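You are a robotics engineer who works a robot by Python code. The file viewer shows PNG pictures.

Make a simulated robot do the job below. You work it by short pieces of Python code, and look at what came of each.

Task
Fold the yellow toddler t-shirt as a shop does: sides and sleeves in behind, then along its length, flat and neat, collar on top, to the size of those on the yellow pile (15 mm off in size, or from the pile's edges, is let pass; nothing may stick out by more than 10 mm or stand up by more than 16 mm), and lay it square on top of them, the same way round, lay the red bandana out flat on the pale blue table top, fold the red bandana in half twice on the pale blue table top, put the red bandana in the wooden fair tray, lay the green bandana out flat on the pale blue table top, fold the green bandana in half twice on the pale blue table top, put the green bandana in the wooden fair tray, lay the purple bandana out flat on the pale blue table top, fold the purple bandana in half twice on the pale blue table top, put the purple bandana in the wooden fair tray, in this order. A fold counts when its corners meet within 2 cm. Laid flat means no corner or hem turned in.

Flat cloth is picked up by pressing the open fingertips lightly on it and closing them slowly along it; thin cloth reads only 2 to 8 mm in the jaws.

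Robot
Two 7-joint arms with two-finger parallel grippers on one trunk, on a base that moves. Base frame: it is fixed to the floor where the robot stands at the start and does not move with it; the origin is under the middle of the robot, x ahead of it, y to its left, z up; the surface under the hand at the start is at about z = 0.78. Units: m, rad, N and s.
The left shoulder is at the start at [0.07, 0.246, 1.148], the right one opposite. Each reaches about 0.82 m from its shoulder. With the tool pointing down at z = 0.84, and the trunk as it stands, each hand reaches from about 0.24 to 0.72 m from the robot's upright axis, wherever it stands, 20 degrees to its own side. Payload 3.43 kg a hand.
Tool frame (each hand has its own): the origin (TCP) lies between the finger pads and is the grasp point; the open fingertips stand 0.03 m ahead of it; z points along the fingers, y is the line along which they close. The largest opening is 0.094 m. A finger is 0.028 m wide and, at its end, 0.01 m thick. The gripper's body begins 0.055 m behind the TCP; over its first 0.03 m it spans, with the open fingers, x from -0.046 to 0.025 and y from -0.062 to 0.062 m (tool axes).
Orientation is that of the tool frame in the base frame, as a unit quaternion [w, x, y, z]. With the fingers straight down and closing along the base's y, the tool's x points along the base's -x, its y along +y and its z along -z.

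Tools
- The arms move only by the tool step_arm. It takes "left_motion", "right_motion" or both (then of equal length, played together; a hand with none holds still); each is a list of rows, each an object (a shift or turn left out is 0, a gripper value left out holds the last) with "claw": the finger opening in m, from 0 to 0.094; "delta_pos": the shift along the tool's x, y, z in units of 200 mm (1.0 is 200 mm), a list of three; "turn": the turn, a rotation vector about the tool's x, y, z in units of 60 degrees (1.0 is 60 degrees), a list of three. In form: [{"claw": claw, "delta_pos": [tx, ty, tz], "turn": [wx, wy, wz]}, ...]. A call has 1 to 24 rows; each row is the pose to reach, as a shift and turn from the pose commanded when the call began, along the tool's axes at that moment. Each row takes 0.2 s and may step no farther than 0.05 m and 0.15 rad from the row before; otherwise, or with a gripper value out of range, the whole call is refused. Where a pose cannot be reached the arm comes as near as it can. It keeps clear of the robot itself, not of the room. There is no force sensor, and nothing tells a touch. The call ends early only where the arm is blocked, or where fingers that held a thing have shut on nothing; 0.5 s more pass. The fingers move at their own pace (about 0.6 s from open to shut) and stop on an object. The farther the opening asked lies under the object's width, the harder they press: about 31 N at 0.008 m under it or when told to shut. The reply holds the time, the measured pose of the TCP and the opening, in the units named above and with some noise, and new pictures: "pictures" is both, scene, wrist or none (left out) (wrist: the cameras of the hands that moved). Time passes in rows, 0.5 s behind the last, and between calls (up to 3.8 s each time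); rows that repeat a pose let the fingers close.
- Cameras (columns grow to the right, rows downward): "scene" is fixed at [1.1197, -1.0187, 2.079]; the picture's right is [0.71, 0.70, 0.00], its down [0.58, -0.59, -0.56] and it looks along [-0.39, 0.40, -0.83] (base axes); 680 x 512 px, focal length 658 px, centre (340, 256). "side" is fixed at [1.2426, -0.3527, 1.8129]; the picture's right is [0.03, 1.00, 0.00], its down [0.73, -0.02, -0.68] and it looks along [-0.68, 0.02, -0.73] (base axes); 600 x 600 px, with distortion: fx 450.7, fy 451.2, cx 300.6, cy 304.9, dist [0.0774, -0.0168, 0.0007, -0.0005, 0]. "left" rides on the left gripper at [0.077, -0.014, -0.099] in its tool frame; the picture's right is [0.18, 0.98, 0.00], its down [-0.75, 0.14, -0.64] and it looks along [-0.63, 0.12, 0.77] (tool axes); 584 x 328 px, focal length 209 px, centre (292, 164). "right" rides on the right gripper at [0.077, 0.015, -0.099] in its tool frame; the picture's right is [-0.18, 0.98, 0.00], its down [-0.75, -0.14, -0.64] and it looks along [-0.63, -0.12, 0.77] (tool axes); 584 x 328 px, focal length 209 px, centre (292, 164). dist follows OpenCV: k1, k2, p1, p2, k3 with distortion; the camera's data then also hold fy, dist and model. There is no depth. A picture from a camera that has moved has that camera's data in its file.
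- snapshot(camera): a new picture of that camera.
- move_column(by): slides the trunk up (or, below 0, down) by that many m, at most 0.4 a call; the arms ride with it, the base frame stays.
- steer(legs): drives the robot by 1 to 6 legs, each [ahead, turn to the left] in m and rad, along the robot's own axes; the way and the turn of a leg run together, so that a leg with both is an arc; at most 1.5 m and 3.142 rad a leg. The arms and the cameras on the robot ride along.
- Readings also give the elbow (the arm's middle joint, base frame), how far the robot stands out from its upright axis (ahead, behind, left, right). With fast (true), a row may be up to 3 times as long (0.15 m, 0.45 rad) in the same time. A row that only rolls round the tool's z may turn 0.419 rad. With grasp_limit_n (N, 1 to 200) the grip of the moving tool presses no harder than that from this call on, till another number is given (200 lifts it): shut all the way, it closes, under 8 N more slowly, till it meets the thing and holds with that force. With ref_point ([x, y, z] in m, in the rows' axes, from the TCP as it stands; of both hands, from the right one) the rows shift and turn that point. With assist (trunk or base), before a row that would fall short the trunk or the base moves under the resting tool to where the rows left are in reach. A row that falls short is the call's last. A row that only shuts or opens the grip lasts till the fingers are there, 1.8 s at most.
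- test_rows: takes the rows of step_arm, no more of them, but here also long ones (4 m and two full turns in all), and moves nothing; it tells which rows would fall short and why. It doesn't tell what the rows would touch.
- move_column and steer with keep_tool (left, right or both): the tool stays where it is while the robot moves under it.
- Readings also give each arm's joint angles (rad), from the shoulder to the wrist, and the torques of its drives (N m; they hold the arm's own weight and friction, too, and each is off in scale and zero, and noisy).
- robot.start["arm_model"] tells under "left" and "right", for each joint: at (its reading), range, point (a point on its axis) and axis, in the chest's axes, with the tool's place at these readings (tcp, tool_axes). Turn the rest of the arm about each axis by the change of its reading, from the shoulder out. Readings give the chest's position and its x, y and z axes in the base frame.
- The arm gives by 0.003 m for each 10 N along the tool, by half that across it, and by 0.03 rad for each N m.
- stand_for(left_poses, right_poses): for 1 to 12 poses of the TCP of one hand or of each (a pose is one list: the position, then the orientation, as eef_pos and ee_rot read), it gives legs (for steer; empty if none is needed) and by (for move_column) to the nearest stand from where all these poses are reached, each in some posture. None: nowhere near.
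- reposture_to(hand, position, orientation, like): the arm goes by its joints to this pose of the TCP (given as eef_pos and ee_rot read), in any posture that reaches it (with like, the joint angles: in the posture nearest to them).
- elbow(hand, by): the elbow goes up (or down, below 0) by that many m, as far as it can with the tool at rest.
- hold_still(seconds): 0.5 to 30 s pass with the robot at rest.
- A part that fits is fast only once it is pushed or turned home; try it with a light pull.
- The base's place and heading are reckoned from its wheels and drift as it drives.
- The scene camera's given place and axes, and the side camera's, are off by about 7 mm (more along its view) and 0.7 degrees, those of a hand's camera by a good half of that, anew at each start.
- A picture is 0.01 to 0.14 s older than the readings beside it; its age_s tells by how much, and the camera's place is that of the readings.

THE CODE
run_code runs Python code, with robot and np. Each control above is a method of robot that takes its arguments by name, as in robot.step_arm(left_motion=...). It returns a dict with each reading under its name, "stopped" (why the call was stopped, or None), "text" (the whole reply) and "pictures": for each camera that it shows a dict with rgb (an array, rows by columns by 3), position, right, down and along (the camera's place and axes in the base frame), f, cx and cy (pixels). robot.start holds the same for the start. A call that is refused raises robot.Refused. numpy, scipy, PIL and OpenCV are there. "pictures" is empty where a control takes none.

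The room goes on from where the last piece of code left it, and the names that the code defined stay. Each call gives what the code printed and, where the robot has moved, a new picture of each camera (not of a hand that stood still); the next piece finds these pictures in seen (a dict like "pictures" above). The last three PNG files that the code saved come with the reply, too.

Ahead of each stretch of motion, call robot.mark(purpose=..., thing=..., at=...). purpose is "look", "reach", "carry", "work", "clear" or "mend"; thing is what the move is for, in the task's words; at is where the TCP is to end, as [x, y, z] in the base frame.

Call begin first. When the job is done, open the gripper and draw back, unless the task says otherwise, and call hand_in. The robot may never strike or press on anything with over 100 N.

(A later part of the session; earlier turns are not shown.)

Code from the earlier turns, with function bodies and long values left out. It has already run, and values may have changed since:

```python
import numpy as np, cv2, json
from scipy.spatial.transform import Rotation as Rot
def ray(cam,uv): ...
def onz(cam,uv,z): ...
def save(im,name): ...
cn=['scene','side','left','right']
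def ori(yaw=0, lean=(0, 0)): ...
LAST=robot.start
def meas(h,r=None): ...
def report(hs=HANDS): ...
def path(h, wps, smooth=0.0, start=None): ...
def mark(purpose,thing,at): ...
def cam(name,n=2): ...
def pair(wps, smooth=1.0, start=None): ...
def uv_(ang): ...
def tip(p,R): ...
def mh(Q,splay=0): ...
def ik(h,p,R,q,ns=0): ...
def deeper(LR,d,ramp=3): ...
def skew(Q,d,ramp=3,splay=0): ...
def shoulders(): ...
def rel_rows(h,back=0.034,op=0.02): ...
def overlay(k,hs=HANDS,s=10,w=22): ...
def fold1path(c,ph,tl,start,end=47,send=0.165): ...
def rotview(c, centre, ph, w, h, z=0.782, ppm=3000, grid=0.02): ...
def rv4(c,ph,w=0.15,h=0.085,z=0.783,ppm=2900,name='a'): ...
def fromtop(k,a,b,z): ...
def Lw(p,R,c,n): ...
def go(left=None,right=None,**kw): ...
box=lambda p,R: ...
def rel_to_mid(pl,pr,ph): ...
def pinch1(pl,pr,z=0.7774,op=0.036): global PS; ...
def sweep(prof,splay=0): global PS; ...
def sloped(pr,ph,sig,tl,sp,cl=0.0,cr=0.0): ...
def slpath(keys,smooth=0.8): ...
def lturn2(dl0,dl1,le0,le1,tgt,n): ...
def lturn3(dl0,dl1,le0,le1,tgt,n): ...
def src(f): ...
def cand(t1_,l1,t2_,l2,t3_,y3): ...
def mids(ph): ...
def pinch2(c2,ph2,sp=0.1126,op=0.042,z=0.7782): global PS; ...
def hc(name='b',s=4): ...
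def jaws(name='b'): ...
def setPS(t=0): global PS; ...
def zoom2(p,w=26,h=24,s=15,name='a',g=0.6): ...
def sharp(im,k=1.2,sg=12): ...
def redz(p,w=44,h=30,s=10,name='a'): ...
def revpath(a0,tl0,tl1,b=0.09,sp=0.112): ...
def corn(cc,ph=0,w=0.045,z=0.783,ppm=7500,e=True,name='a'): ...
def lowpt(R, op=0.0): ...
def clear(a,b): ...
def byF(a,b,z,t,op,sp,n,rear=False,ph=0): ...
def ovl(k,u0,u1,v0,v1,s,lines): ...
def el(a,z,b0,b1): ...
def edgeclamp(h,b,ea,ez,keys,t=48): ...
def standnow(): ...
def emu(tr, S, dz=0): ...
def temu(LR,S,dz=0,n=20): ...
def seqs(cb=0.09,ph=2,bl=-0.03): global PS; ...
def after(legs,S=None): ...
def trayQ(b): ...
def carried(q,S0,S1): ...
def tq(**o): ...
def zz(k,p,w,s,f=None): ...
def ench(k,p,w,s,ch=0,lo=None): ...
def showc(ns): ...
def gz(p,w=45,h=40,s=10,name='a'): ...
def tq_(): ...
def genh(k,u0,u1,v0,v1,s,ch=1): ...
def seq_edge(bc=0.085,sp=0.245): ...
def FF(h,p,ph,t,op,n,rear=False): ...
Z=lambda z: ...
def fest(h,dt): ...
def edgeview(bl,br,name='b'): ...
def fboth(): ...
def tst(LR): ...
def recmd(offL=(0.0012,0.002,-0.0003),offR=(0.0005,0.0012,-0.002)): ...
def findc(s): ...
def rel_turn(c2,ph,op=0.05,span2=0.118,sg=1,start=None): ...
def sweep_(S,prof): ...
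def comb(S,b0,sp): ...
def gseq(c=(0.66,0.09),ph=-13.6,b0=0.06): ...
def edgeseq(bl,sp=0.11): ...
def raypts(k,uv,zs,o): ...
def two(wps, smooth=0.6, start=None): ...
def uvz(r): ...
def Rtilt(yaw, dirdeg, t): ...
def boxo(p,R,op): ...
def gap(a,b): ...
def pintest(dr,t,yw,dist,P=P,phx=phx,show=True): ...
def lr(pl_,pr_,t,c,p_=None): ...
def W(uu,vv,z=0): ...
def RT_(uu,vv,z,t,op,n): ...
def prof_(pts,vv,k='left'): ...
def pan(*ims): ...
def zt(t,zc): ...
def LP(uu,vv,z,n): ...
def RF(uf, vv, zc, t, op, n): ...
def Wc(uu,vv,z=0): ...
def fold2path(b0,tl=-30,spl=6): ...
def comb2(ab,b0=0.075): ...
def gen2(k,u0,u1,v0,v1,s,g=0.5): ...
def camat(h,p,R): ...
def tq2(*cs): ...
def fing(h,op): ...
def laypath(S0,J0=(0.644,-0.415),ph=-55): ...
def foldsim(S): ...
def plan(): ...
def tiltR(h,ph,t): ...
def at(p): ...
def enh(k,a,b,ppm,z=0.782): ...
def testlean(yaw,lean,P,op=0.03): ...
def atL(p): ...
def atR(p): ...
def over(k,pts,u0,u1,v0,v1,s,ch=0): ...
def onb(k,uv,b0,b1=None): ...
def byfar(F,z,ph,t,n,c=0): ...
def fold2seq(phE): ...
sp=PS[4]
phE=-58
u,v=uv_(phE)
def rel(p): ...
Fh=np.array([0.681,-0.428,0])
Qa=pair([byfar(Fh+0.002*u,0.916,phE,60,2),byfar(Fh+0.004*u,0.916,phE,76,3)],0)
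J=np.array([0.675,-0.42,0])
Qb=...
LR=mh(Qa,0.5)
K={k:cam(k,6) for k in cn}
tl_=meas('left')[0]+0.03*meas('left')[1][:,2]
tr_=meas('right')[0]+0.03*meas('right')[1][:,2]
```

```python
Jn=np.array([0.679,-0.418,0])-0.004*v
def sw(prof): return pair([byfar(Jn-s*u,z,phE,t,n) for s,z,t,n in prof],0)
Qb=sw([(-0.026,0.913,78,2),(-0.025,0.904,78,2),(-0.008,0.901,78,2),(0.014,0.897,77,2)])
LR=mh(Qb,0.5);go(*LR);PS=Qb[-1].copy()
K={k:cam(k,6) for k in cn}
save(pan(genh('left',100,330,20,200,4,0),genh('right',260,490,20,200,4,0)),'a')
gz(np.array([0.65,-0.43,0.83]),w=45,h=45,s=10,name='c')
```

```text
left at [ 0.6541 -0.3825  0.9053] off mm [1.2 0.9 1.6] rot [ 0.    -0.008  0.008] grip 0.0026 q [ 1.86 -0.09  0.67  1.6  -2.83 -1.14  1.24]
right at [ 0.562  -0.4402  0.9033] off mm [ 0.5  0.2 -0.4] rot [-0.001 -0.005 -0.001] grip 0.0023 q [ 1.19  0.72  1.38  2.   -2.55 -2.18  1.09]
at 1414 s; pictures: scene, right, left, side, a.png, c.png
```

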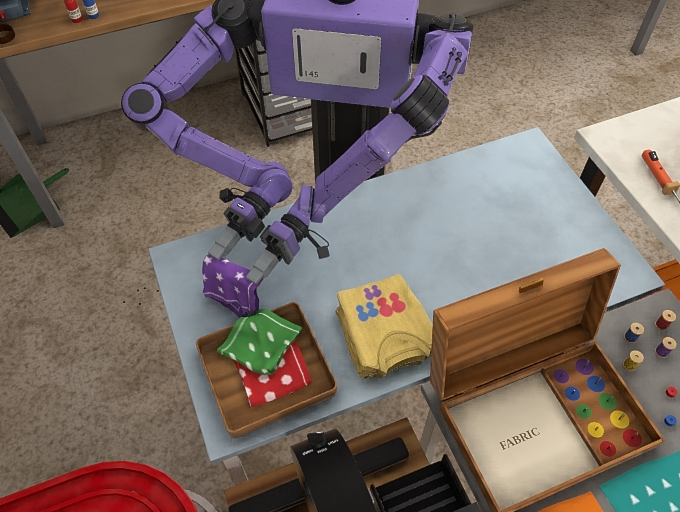

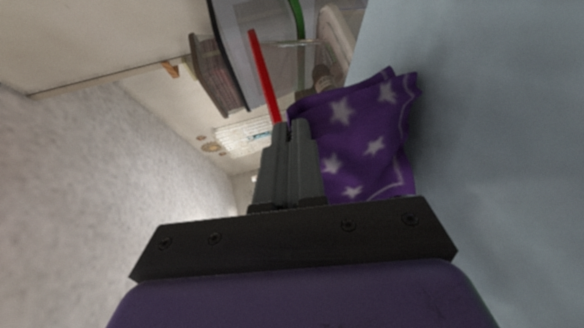

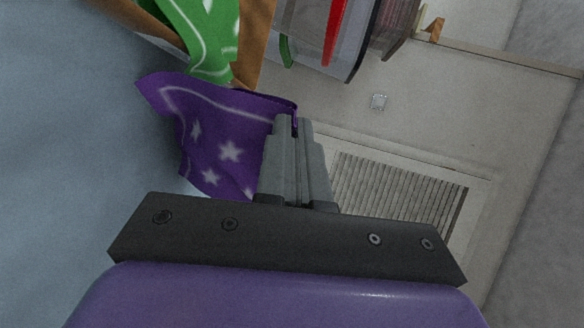

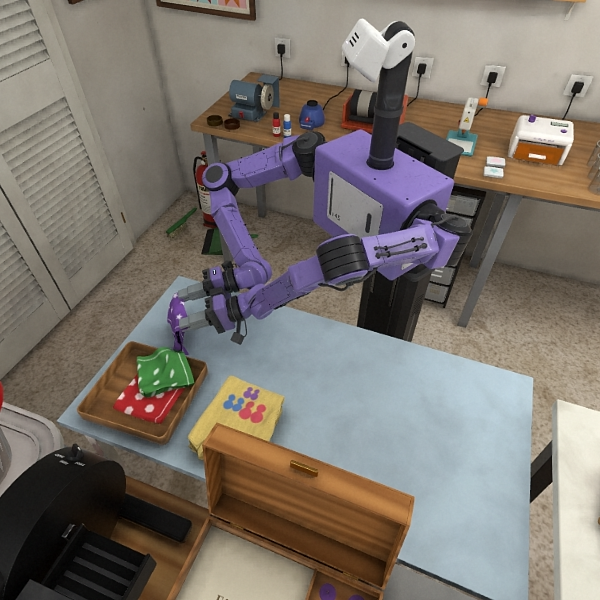

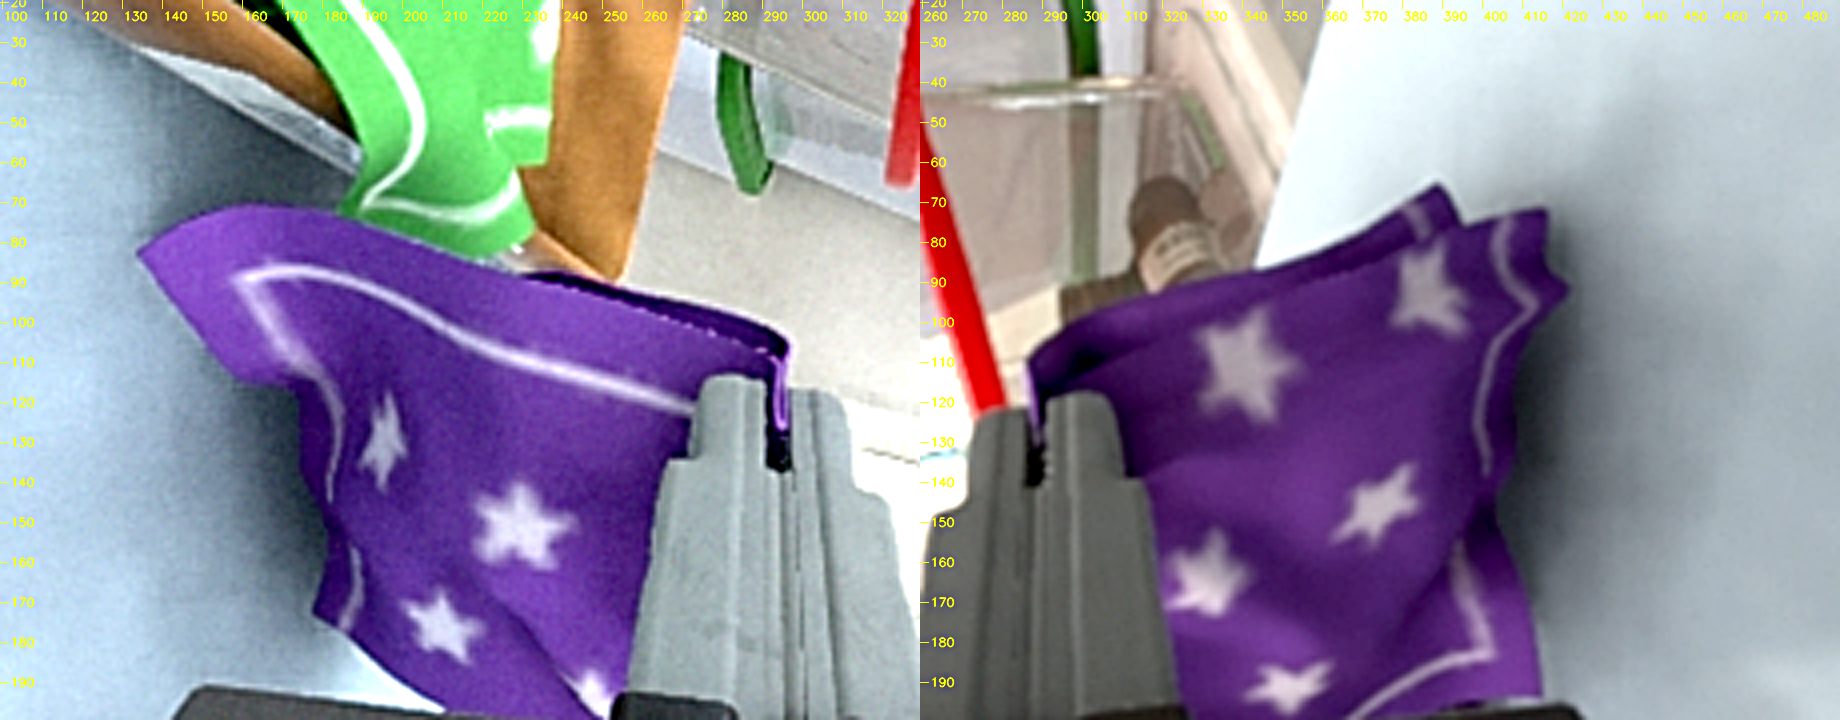

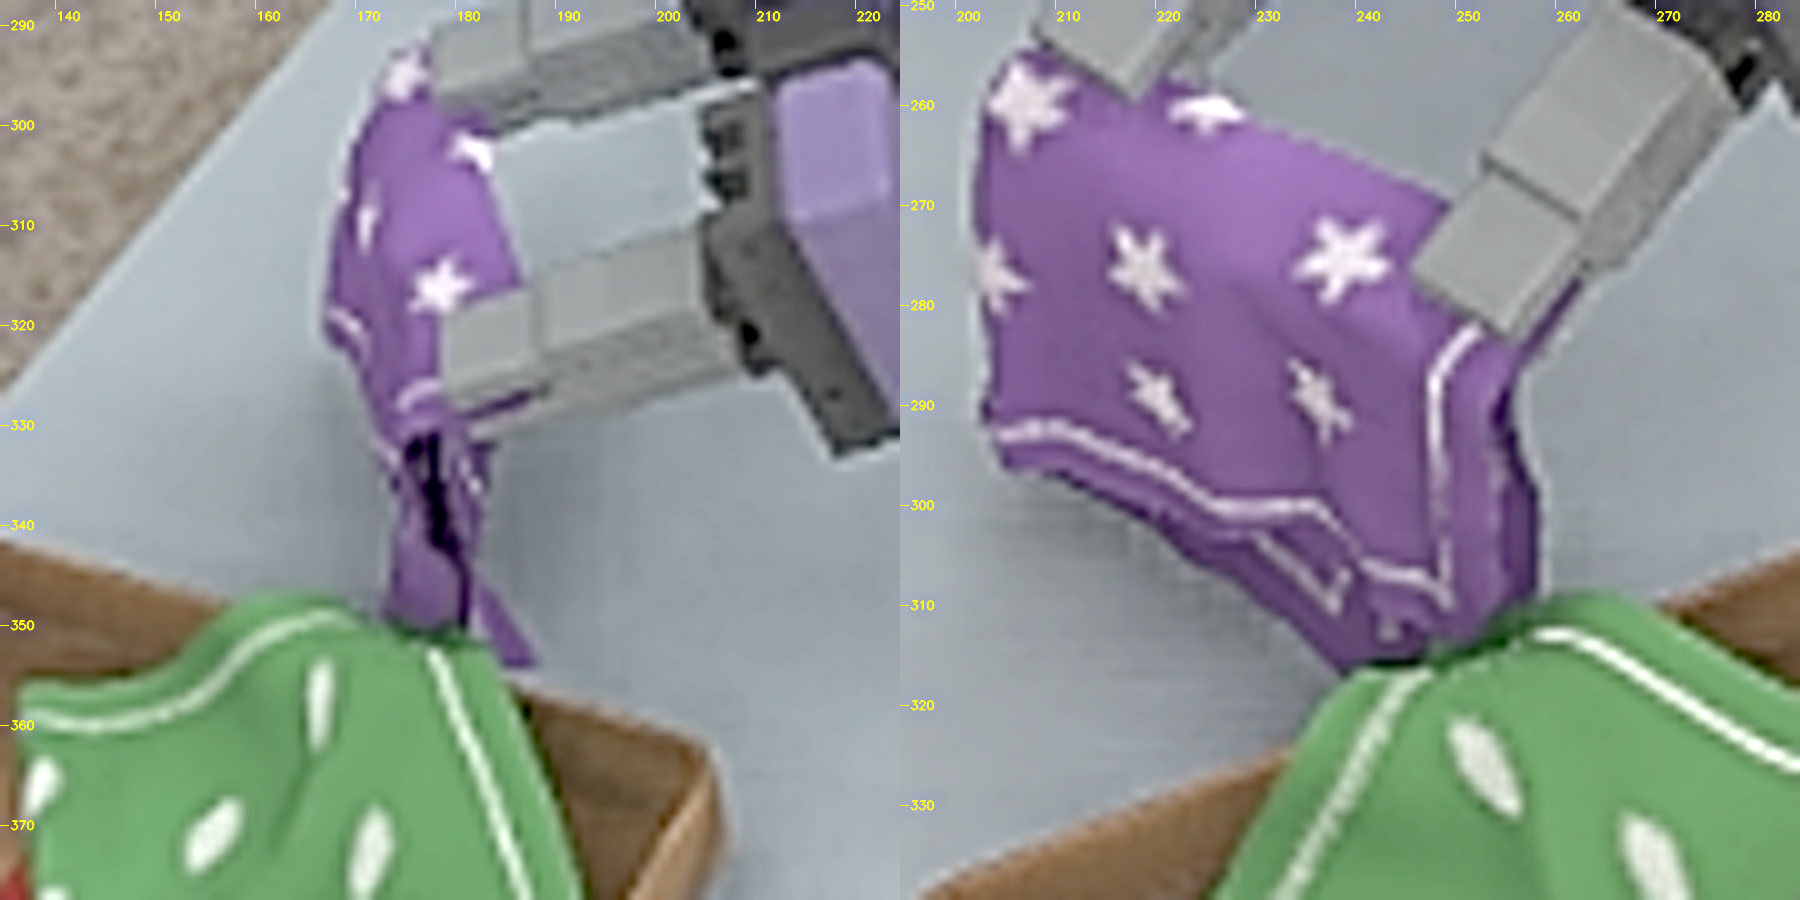

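```python
def relJ(p): e=np.array(p)-np.array([0.679,-0.418,0]);return (round(e@u*1e3),round(e@v*1e3),round(p[2],4))
print('Pb',relJ(onz(K['left'],np.array([134,83.]),0.781)),relJ(tq(left=(134,83),side=(188.5,354.5))[0]),'hem',relJ(onz(K['left'],np.array([158,114.]),0.781)),relJ(onz(K['left'],np.array([174,118.]),0.781)),relJ(onz(K['left'],np.array([183,152.]),0.781)))
print('fin',relJ(tq(left=(178,172.5),right=(422,92))[0]),'inner',relJ(onz(K['right'],np.array([417,72.]),0.781)),'upper near',relJ(tq(right=(389,65.5),scene=(204.5,296.5))[0]))
print('tips',relJ(meas('left')[0]+0.03*meas('left')[1][:,2]))
for z in(0.781,0.785,0.79):print('Pd?',relJ(onz(K['scene'],np.array([239.5,318.]),z)))
save(pan(genh('scene',215,275,285,330,16,0),genh('side',160,200,325,365,18,0)),'b')
```

```text
Pb (-16, 4, 0.781) (-17, 6, 0.7804) hem (-1, -27, 0.781) (17, -39, 0.781) (21, -83, 0.781)
fin (7, -104, 0.7783) inner (11, -120, 0.781) upper near (33, -119, 0.7899)
tips (-14, -2, 0.8987)
Pd? (23, -17, 0.781)
Pd? (24, -15, 0.785)
Pd? (26, -13, 0.79)
at 1414 s; pictures: b.png
```

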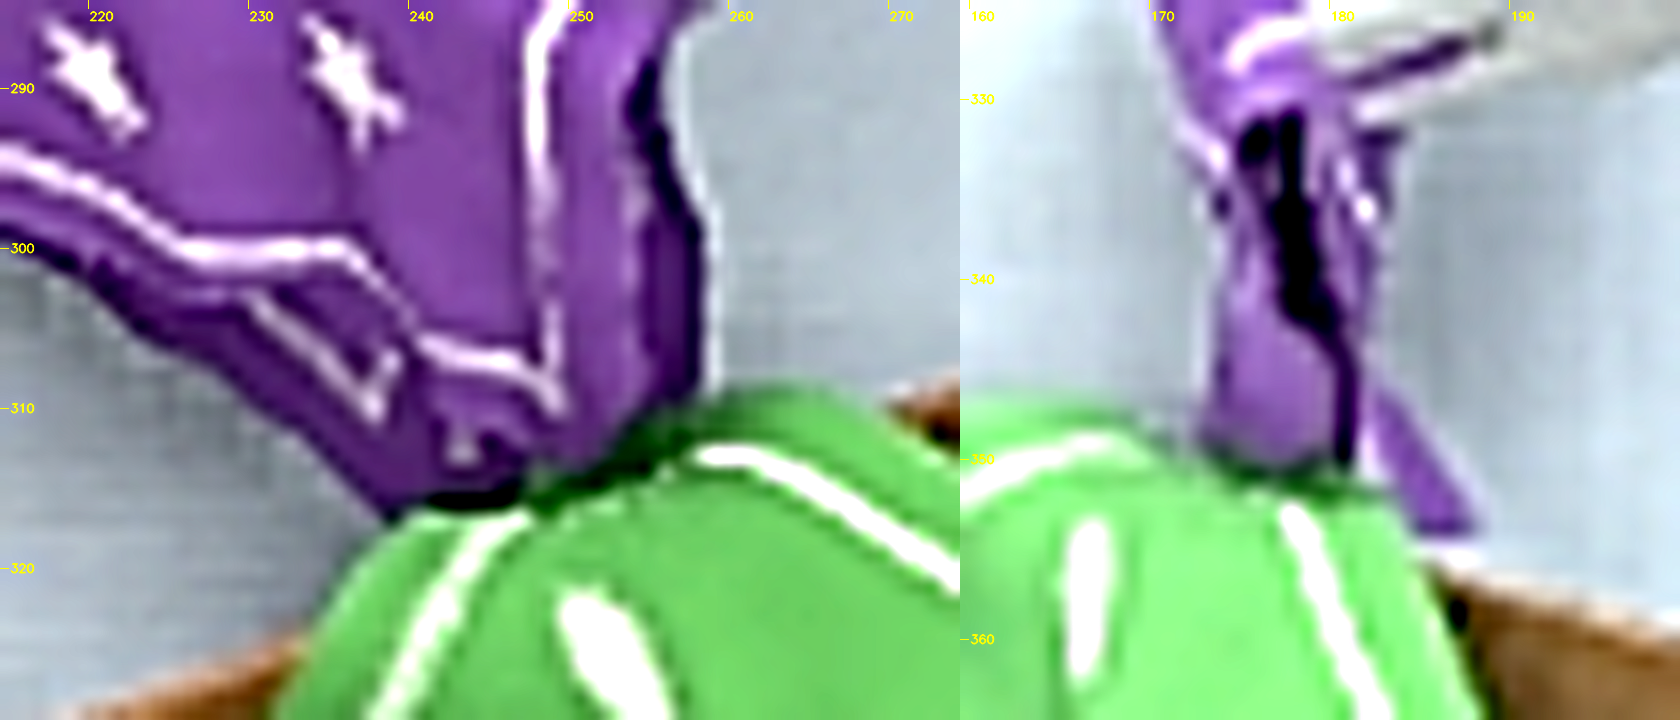

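```python
def lr2(sL,zL,sR,zR,t,dv=0.0,c=0):
    pL=Jn-sL*u+dv*v+Z(zL);pR=Jn-sR*u+dv*v-v*sp+Z(zR);d=pL-pR;pR=pL-d/np.linalg.norm(d)*sp
    R_=Rot.from_rotvec(-v*np.radians(t)).as_matrix()
    RL=R_@Rot.from_rotvec(-u*np.radians(0.5)).as_matrix()@ori(phE-90);RR=R_@Rot.from_rotvec(u*np.radians(0.5)).as_matrix()@ori(phE+90)
    return (tip(pL,RL),RL,c),(tip(pR,RR),RR,c)
def seq2(W_):
    L=[];R=[]
    for *w,n in W_:
        a,b=lr2(*w);L.append((*a,n));R.append((*b,n))
    return path('left',L,0),path('right',R,0)
LR=seq2([(0.026,0.905,0.026,0.893,77,2),(0.042,0.906,0.042,0.888,77,2)])
go(*LR)
K={k:cam(k,6) for k in cn}
save(pan(genh('left',100,330,20,200,4,0),genh('right',260,490,20,200,4,0)),'a')
gz(np.array([0.65,-0.42,0.83]),w=45,h=45,s=10,name='c')
```

```text
left at [ 0.6385 -0.3586  0.9142] off mm [0.4 1.  1.5] rot [ 0.    -0.008  0.008] grip 0.0026 q [ 1.9  -0.04  0.69  1.73 -2.8  -1.22  1.25]
right at [ 0.548  -0.4155  0.8949] off mm [ 0.1  0.4 -0.1] rot [-0.001 -0.005 -0.001] grip 0.0023 q [ 1.12  0.69  1.4   2.03 -2.53 -2.3   1.16]
at 1416 s; pictures: scene, right, left, side, a.png, c.png
```

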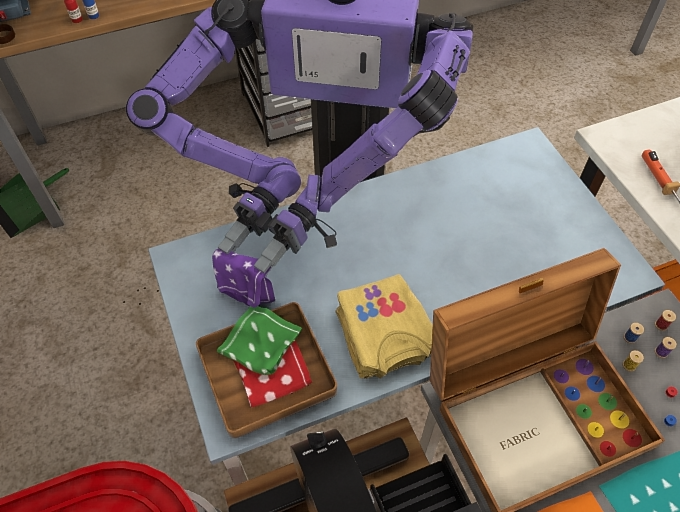

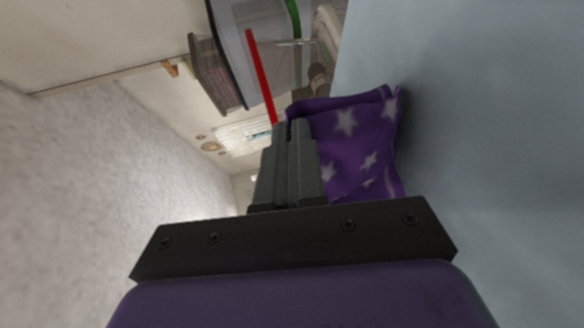

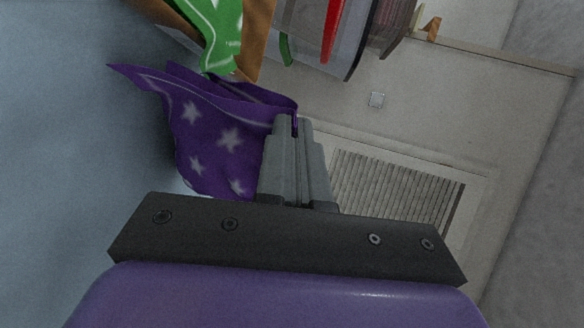

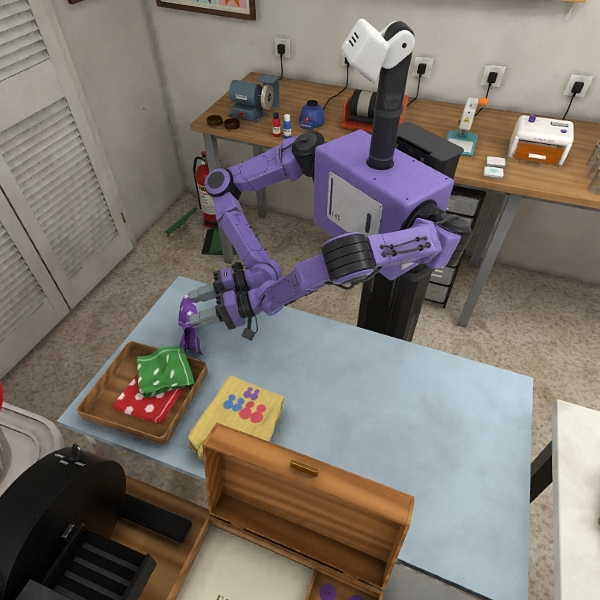

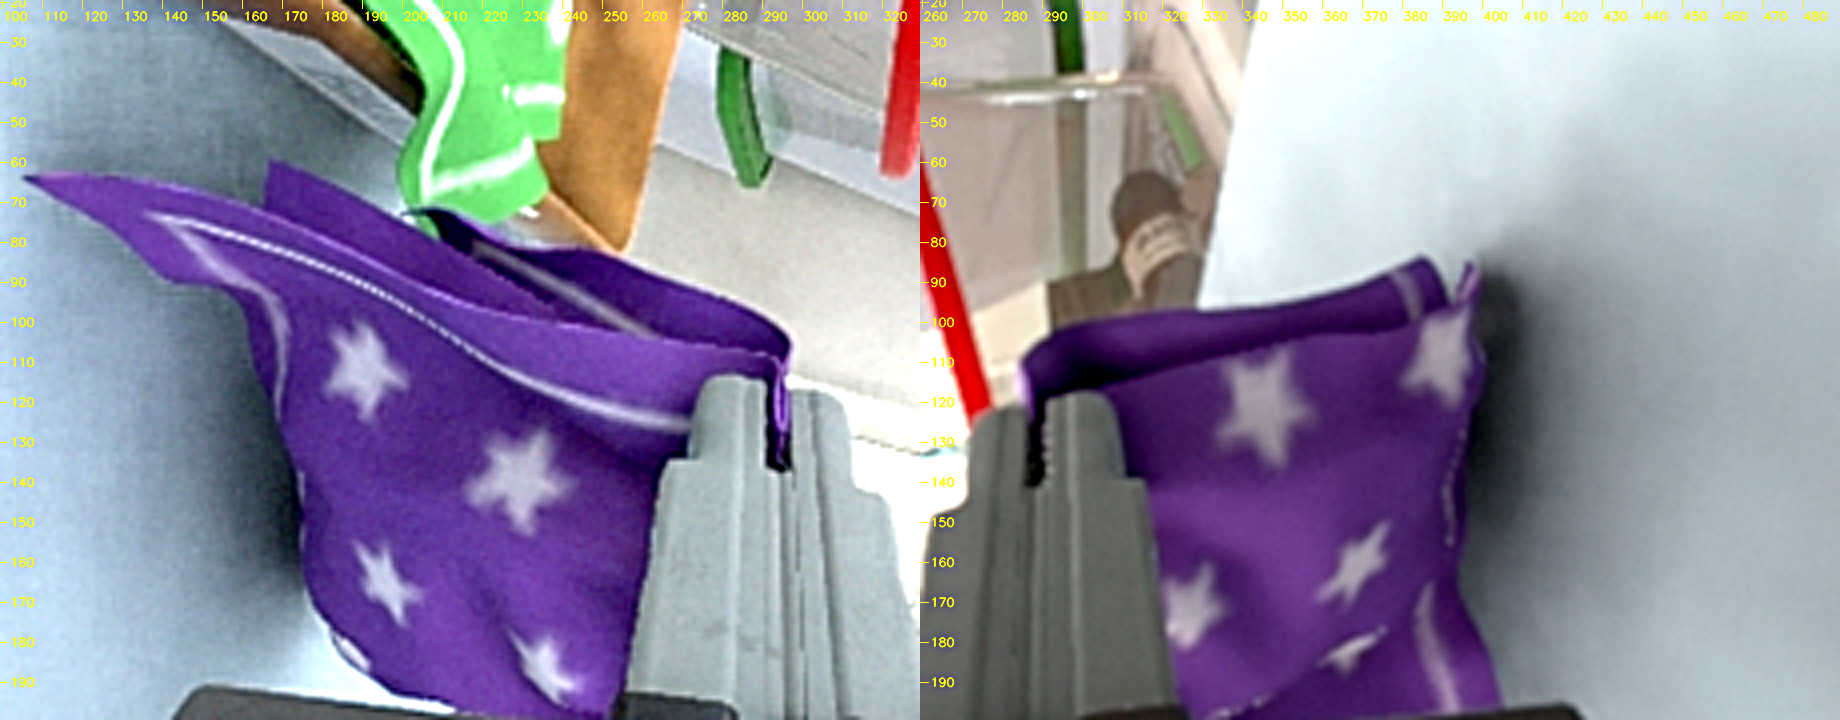

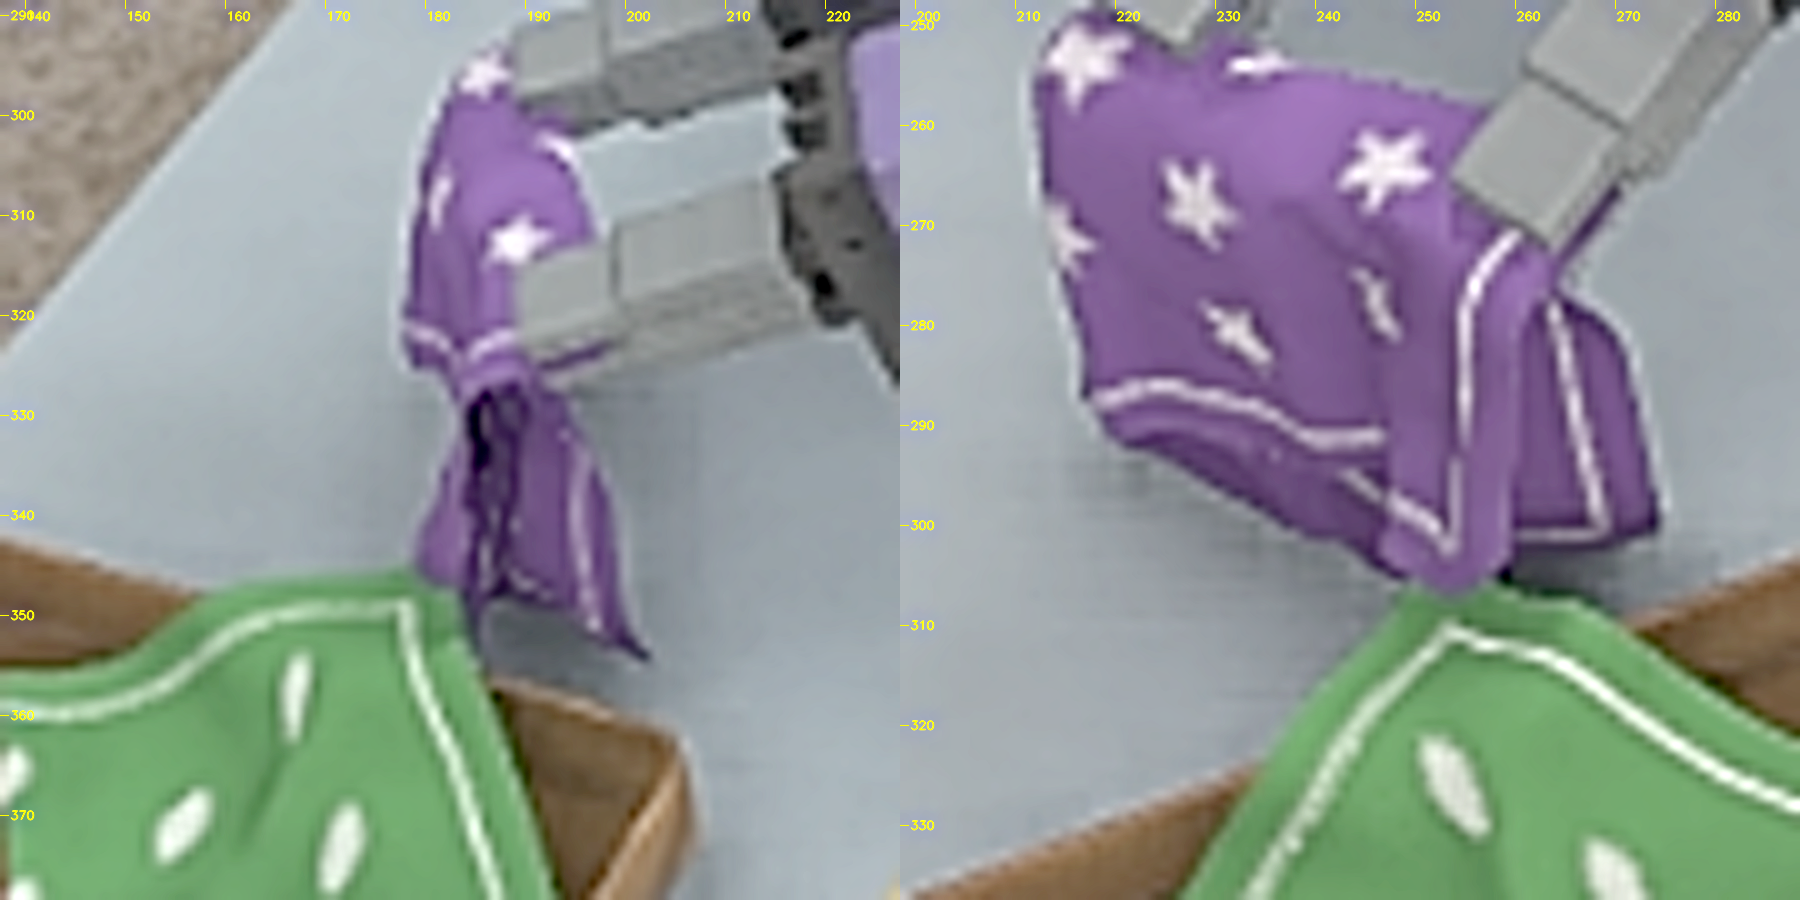

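```python
print(robot.start['arm_model']['left'].keys() if hasattr(robot.start['arm_model']['left'],'keys') else '')
for tt in(90,96,102,108):
    LR=seq2([(0.03,0.916,0.03,0.912,80,2),(-0.02,0.918,-0.02,0.918,tt,4),(-0.02,0.905,-0.02,0.905,tt,1),(0.02,0.893,0.02,0.893,tt,1),(0.05,0.875,0.05,0.875,min(tt,88),2),(0.08,0.845,0.08,0.845,72,2),(0.11,0.80,0.11,0.80,47,3)])
    print(tt,tst(LR)[:420],min(boxo(*x)[:-48,2].min() for x in LR[0]).round(3))
```

```text
dict_keys(['at', 'range', 'point', 'axis', 'slides', 'tcp', 'tool_axes'])
90 every row is in reach 0.812
96 every row is in reach 0.812
102 every row is in reach 0.803
108 every row is in reach 0.791
at 1416 s; pictures: scene, side
```

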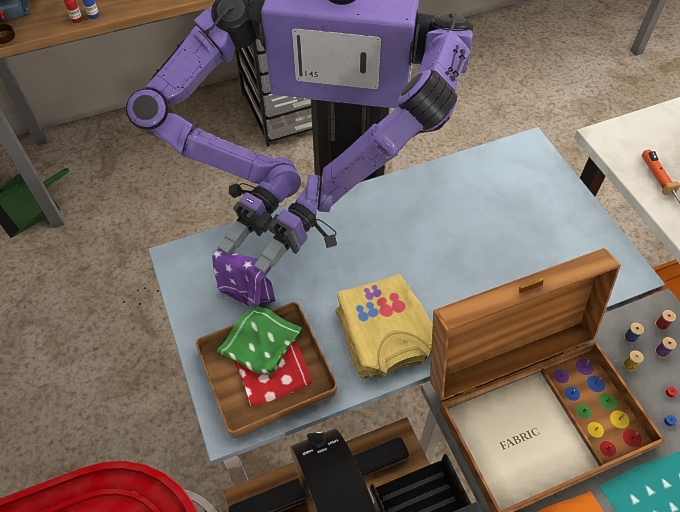

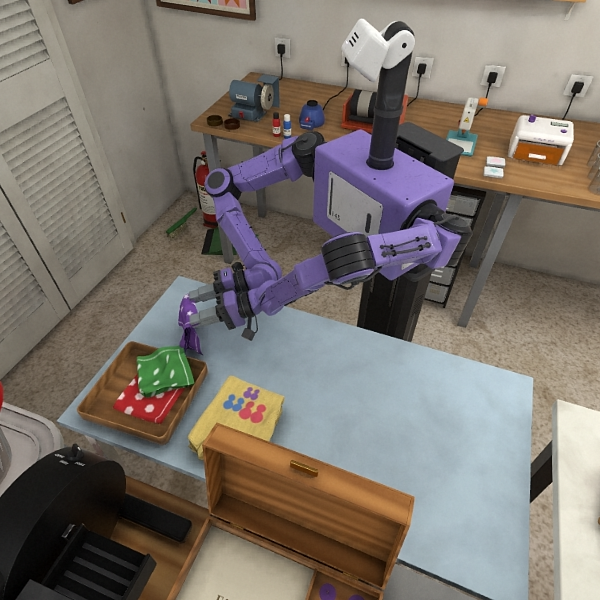

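```python
LR=seq2([(0.036,0.916,0.036,0.910,79,2),(0.015,0.921,0.015,0.921,90,3),(-0.016,0.920,-0.016,0.920,100,3)])
mark('mend','purple bandana (second fold)',LR[0][-1][0]);go(*LR)
print(LAST['left_elbow'] if 'left_elbow' in LAST else '',LAST.get('right_elbow'))
K={k:cam(k,6) for k in cn}
save(pan(genh('left',60,330,40,220,4,0),genh('right',260,520,40,220,3,0)),'a')
gz(np.array([0.65,-0.42,0.83]),w=45,h=45,s=10,name='c')
```

```text
left at [ 0.6696 -0.4073  0.9162] off mm [0.9 1.2 1.4] rot [ 0.005 -0.004  0.006] grip 0.0026 q [ 1.73 -0.31  0.45  1.31 -2.86 -1.52  1.67]
right at [ 0.577  -0.4645  0.9147] off mm [-0.2  1.1 -0.1] rot [ 0.002 -0.002 -0.   ] grip 0.0023 q [ 1.31  0.6   1.11  1.79 -2.69 -2.35  1.38]
[0.498, -0.266, 1.154] [0.046, -0.553, 1.06]
at 1418 s; pictures: scene, right, left, side, a.png, c.png
```

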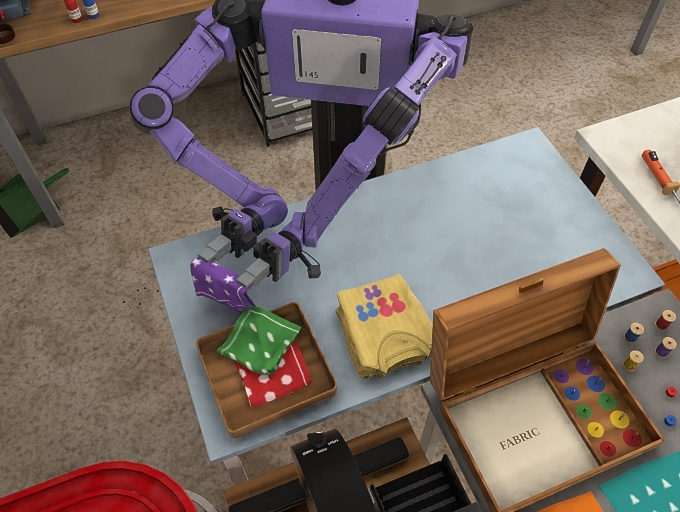

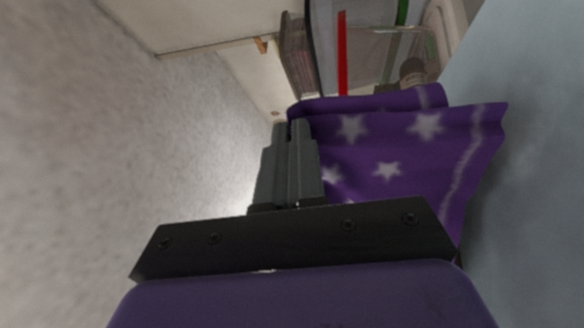

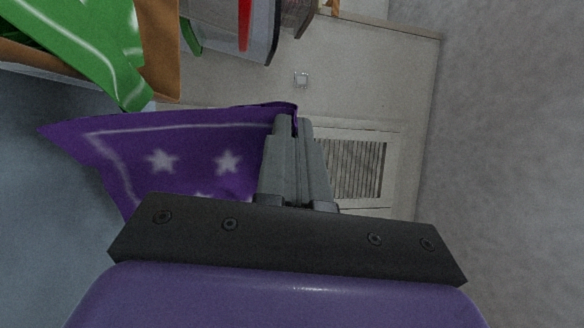

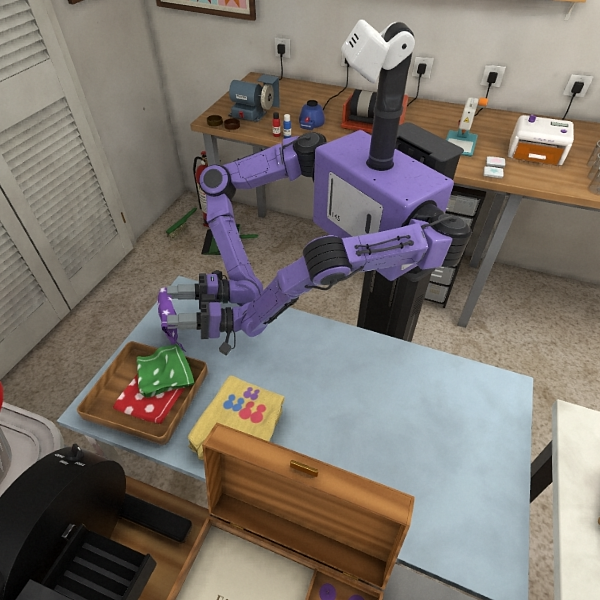

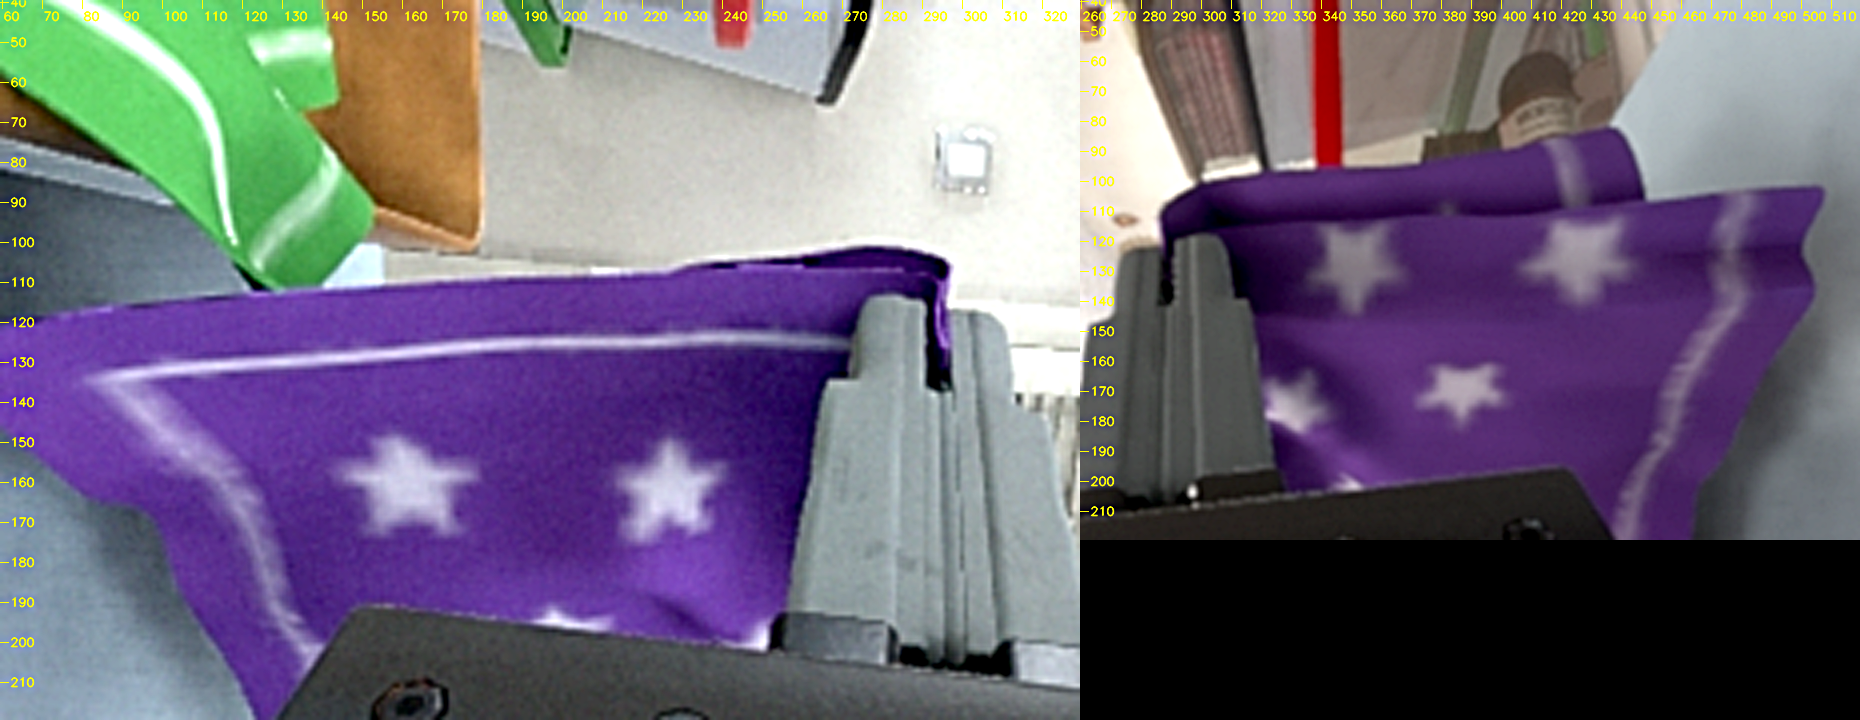

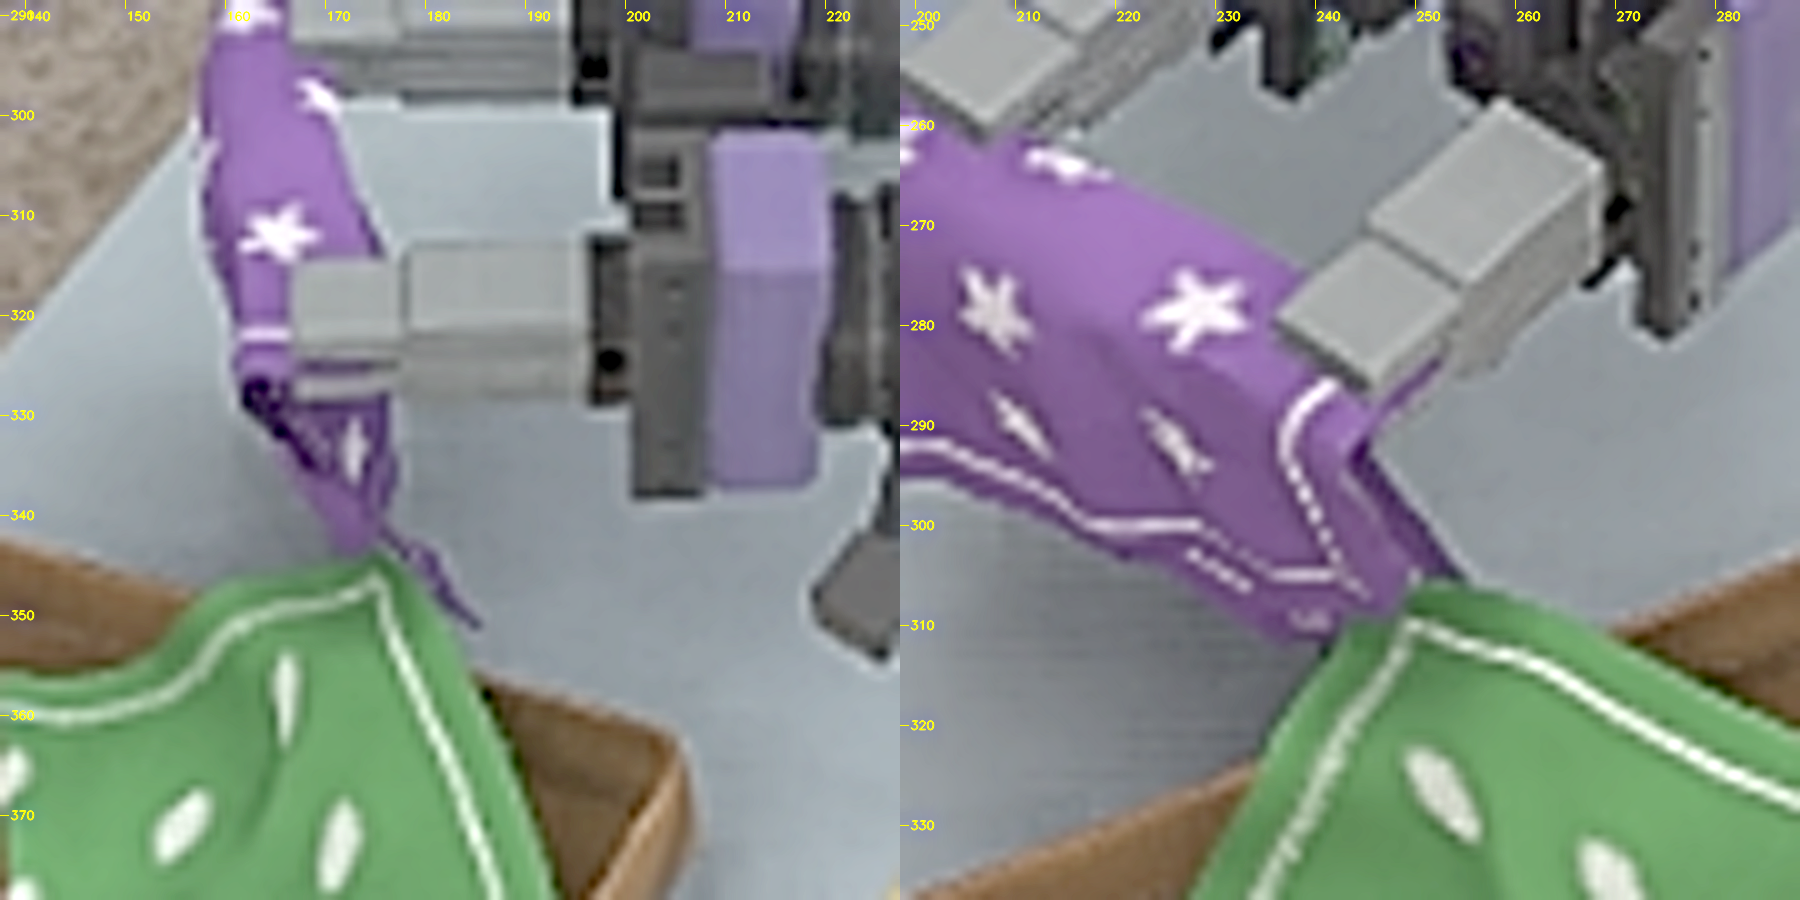

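```python
tl_=meas('left')[0]+0.03*meas('left')[1][:,2];print(relJ(tl_))
r=tq(left=(38,129.5),side=(186.3,352));print(r,relJ(r[0]))
def onv(k,uv,vv):
    r=ray(K[k],np.array(uv,float));P0=K[k]['position'];t=(vv-(P0-np.array([0.679,-0.418,0]))@v)/(r@v);return relJ(P0+t*r)
for vv in(0.006,0.010):
    print([onv('left',uv,vv) for uv in[(38,129.5),(70,119),(100,114.5),(130,112),(180,109),(230,107),(288,106)]])
r=tq(left=(120,104),scene=(250,310));print('green white corner',r,relJ(r[0]))
save(gen2('left',20,200,70,190,8,0.6),'a')
```

```text
(15, -2, 0.9213)
(array([ 0.6816, -0.3987,  0.8017]), [2.5, 2.5]) (-15, 12, 0.8017)
[(-8, 6, 0.7975), (2, 6, 0.804), (9, 6, 0.8139), (14, 6, 0.826), (22, 6, 0.8502), (31, 6, 0.8798), (41, 6, 0.9228)]
[(-14, 10, 0.8027), (-4, 10, 0.8088), (2, 10, 0.8182), (7, 10, 0.8296), (15, 10, 0.8523), (23, 10, 0.8802), (33, 10, 0.9207)]
green white corner (array([ 0.6935, -0.4206,  0.8251]), [1.7, 1.7]) (10, 11, 0.8251)
at 1418 s; pictures: a.png
```

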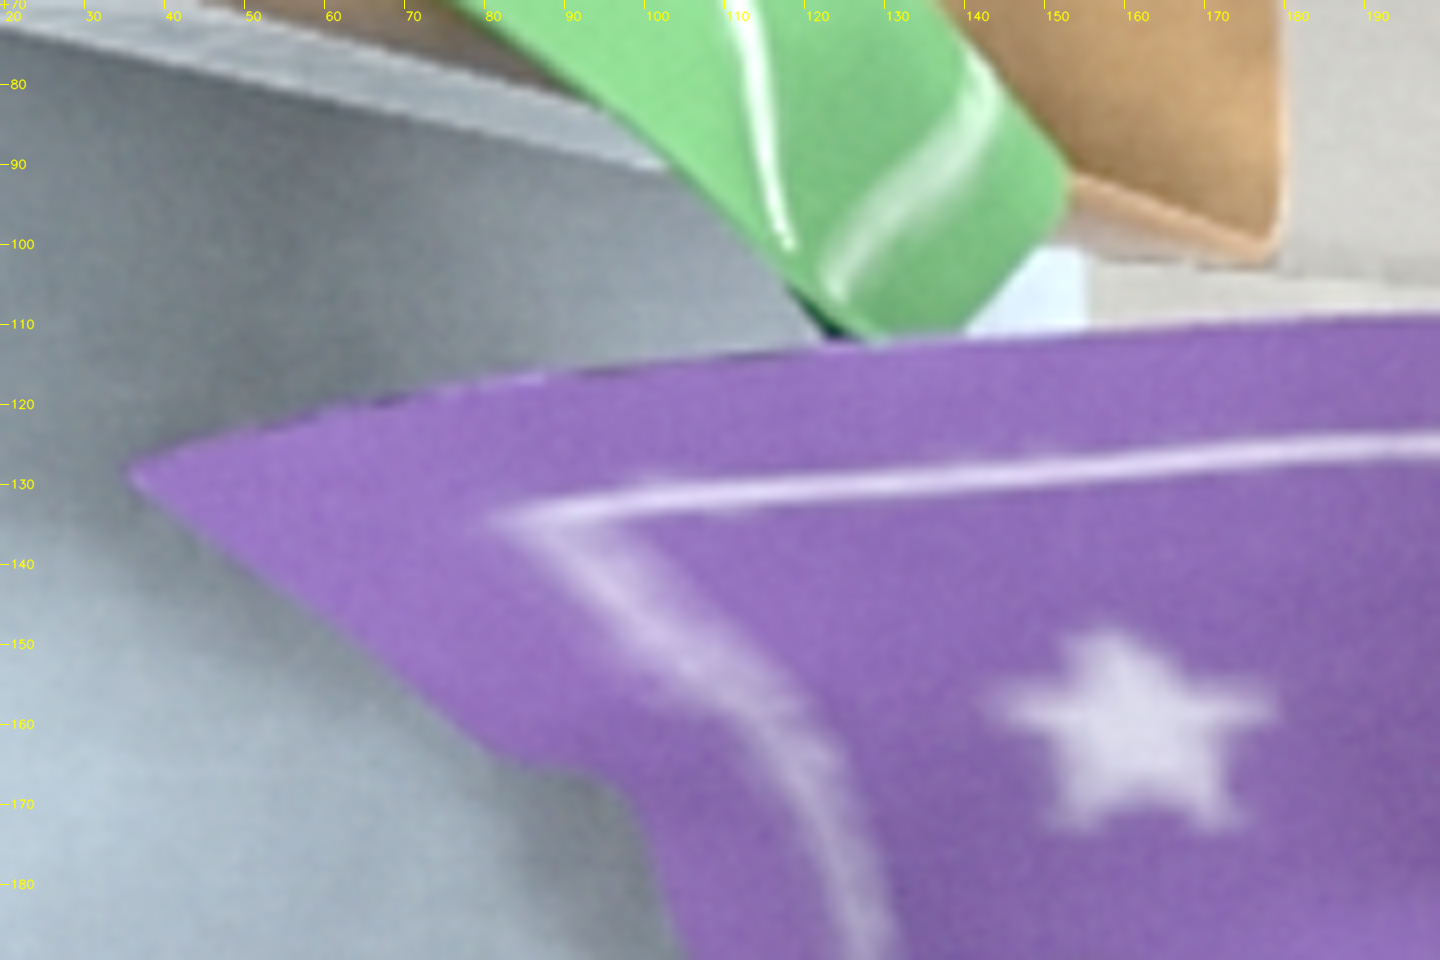

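```python
for f in [seq2, lr2, relJ, onv, onb, over, byfar, sw]:
    try: print(src(f))
    except Exception as e: print(f, e)
print(report())
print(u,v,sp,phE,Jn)
```

```text
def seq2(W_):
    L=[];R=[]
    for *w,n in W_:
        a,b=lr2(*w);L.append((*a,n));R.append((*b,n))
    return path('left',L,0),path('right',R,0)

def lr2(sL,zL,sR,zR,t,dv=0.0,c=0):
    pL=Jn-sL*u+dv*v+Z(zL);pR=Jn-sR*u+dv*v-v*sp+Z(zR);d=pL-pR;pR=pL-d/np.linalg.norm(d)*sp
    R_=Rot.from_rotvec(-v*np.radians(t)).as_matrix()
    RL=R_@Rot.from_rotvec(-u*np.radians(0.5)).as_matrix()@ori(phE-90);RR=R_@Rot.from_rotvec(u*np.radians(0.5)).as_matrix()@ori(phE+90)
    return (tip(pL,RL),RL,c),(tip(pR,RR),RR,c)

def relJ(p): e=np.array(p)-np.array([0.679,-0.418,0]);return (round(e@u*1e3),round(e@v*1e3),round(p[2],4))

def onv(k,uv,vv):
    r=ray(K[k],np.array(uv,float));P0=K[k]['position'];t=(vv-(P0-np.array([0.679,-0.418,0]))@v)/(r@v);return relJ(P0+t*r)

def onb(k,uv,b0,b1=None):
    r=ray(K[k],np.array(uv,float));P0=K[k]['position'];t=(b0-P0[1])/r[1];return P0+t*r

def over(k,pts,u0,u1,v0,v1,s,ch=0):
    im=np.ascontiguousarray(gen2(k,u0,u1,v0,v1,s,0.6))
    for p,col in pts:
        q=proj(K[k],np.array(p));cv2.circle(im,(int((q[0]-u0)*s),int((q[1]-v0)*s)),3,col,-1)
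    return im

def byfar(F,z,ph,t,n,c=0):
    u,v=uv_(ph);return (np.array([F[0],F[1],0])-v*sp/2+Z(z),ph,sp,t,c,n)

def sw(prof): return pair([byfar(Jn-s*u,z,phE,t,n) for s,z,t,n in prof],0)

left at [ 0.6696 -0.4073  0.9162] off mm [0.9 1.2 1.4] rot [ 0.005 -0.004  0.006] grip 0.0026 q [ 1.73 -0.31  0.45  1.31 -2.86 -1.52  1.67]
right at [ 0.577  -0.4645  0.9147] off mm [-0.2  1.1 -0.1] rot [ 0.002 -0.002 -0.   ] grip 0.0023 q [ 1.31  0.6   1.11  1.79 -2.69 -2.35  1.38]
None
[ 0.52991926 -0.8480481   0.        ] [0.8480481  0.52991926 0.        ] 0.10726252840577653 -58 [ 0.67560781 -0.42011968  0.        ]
at 1418 s; pictures: none, as the robot has not moved
```

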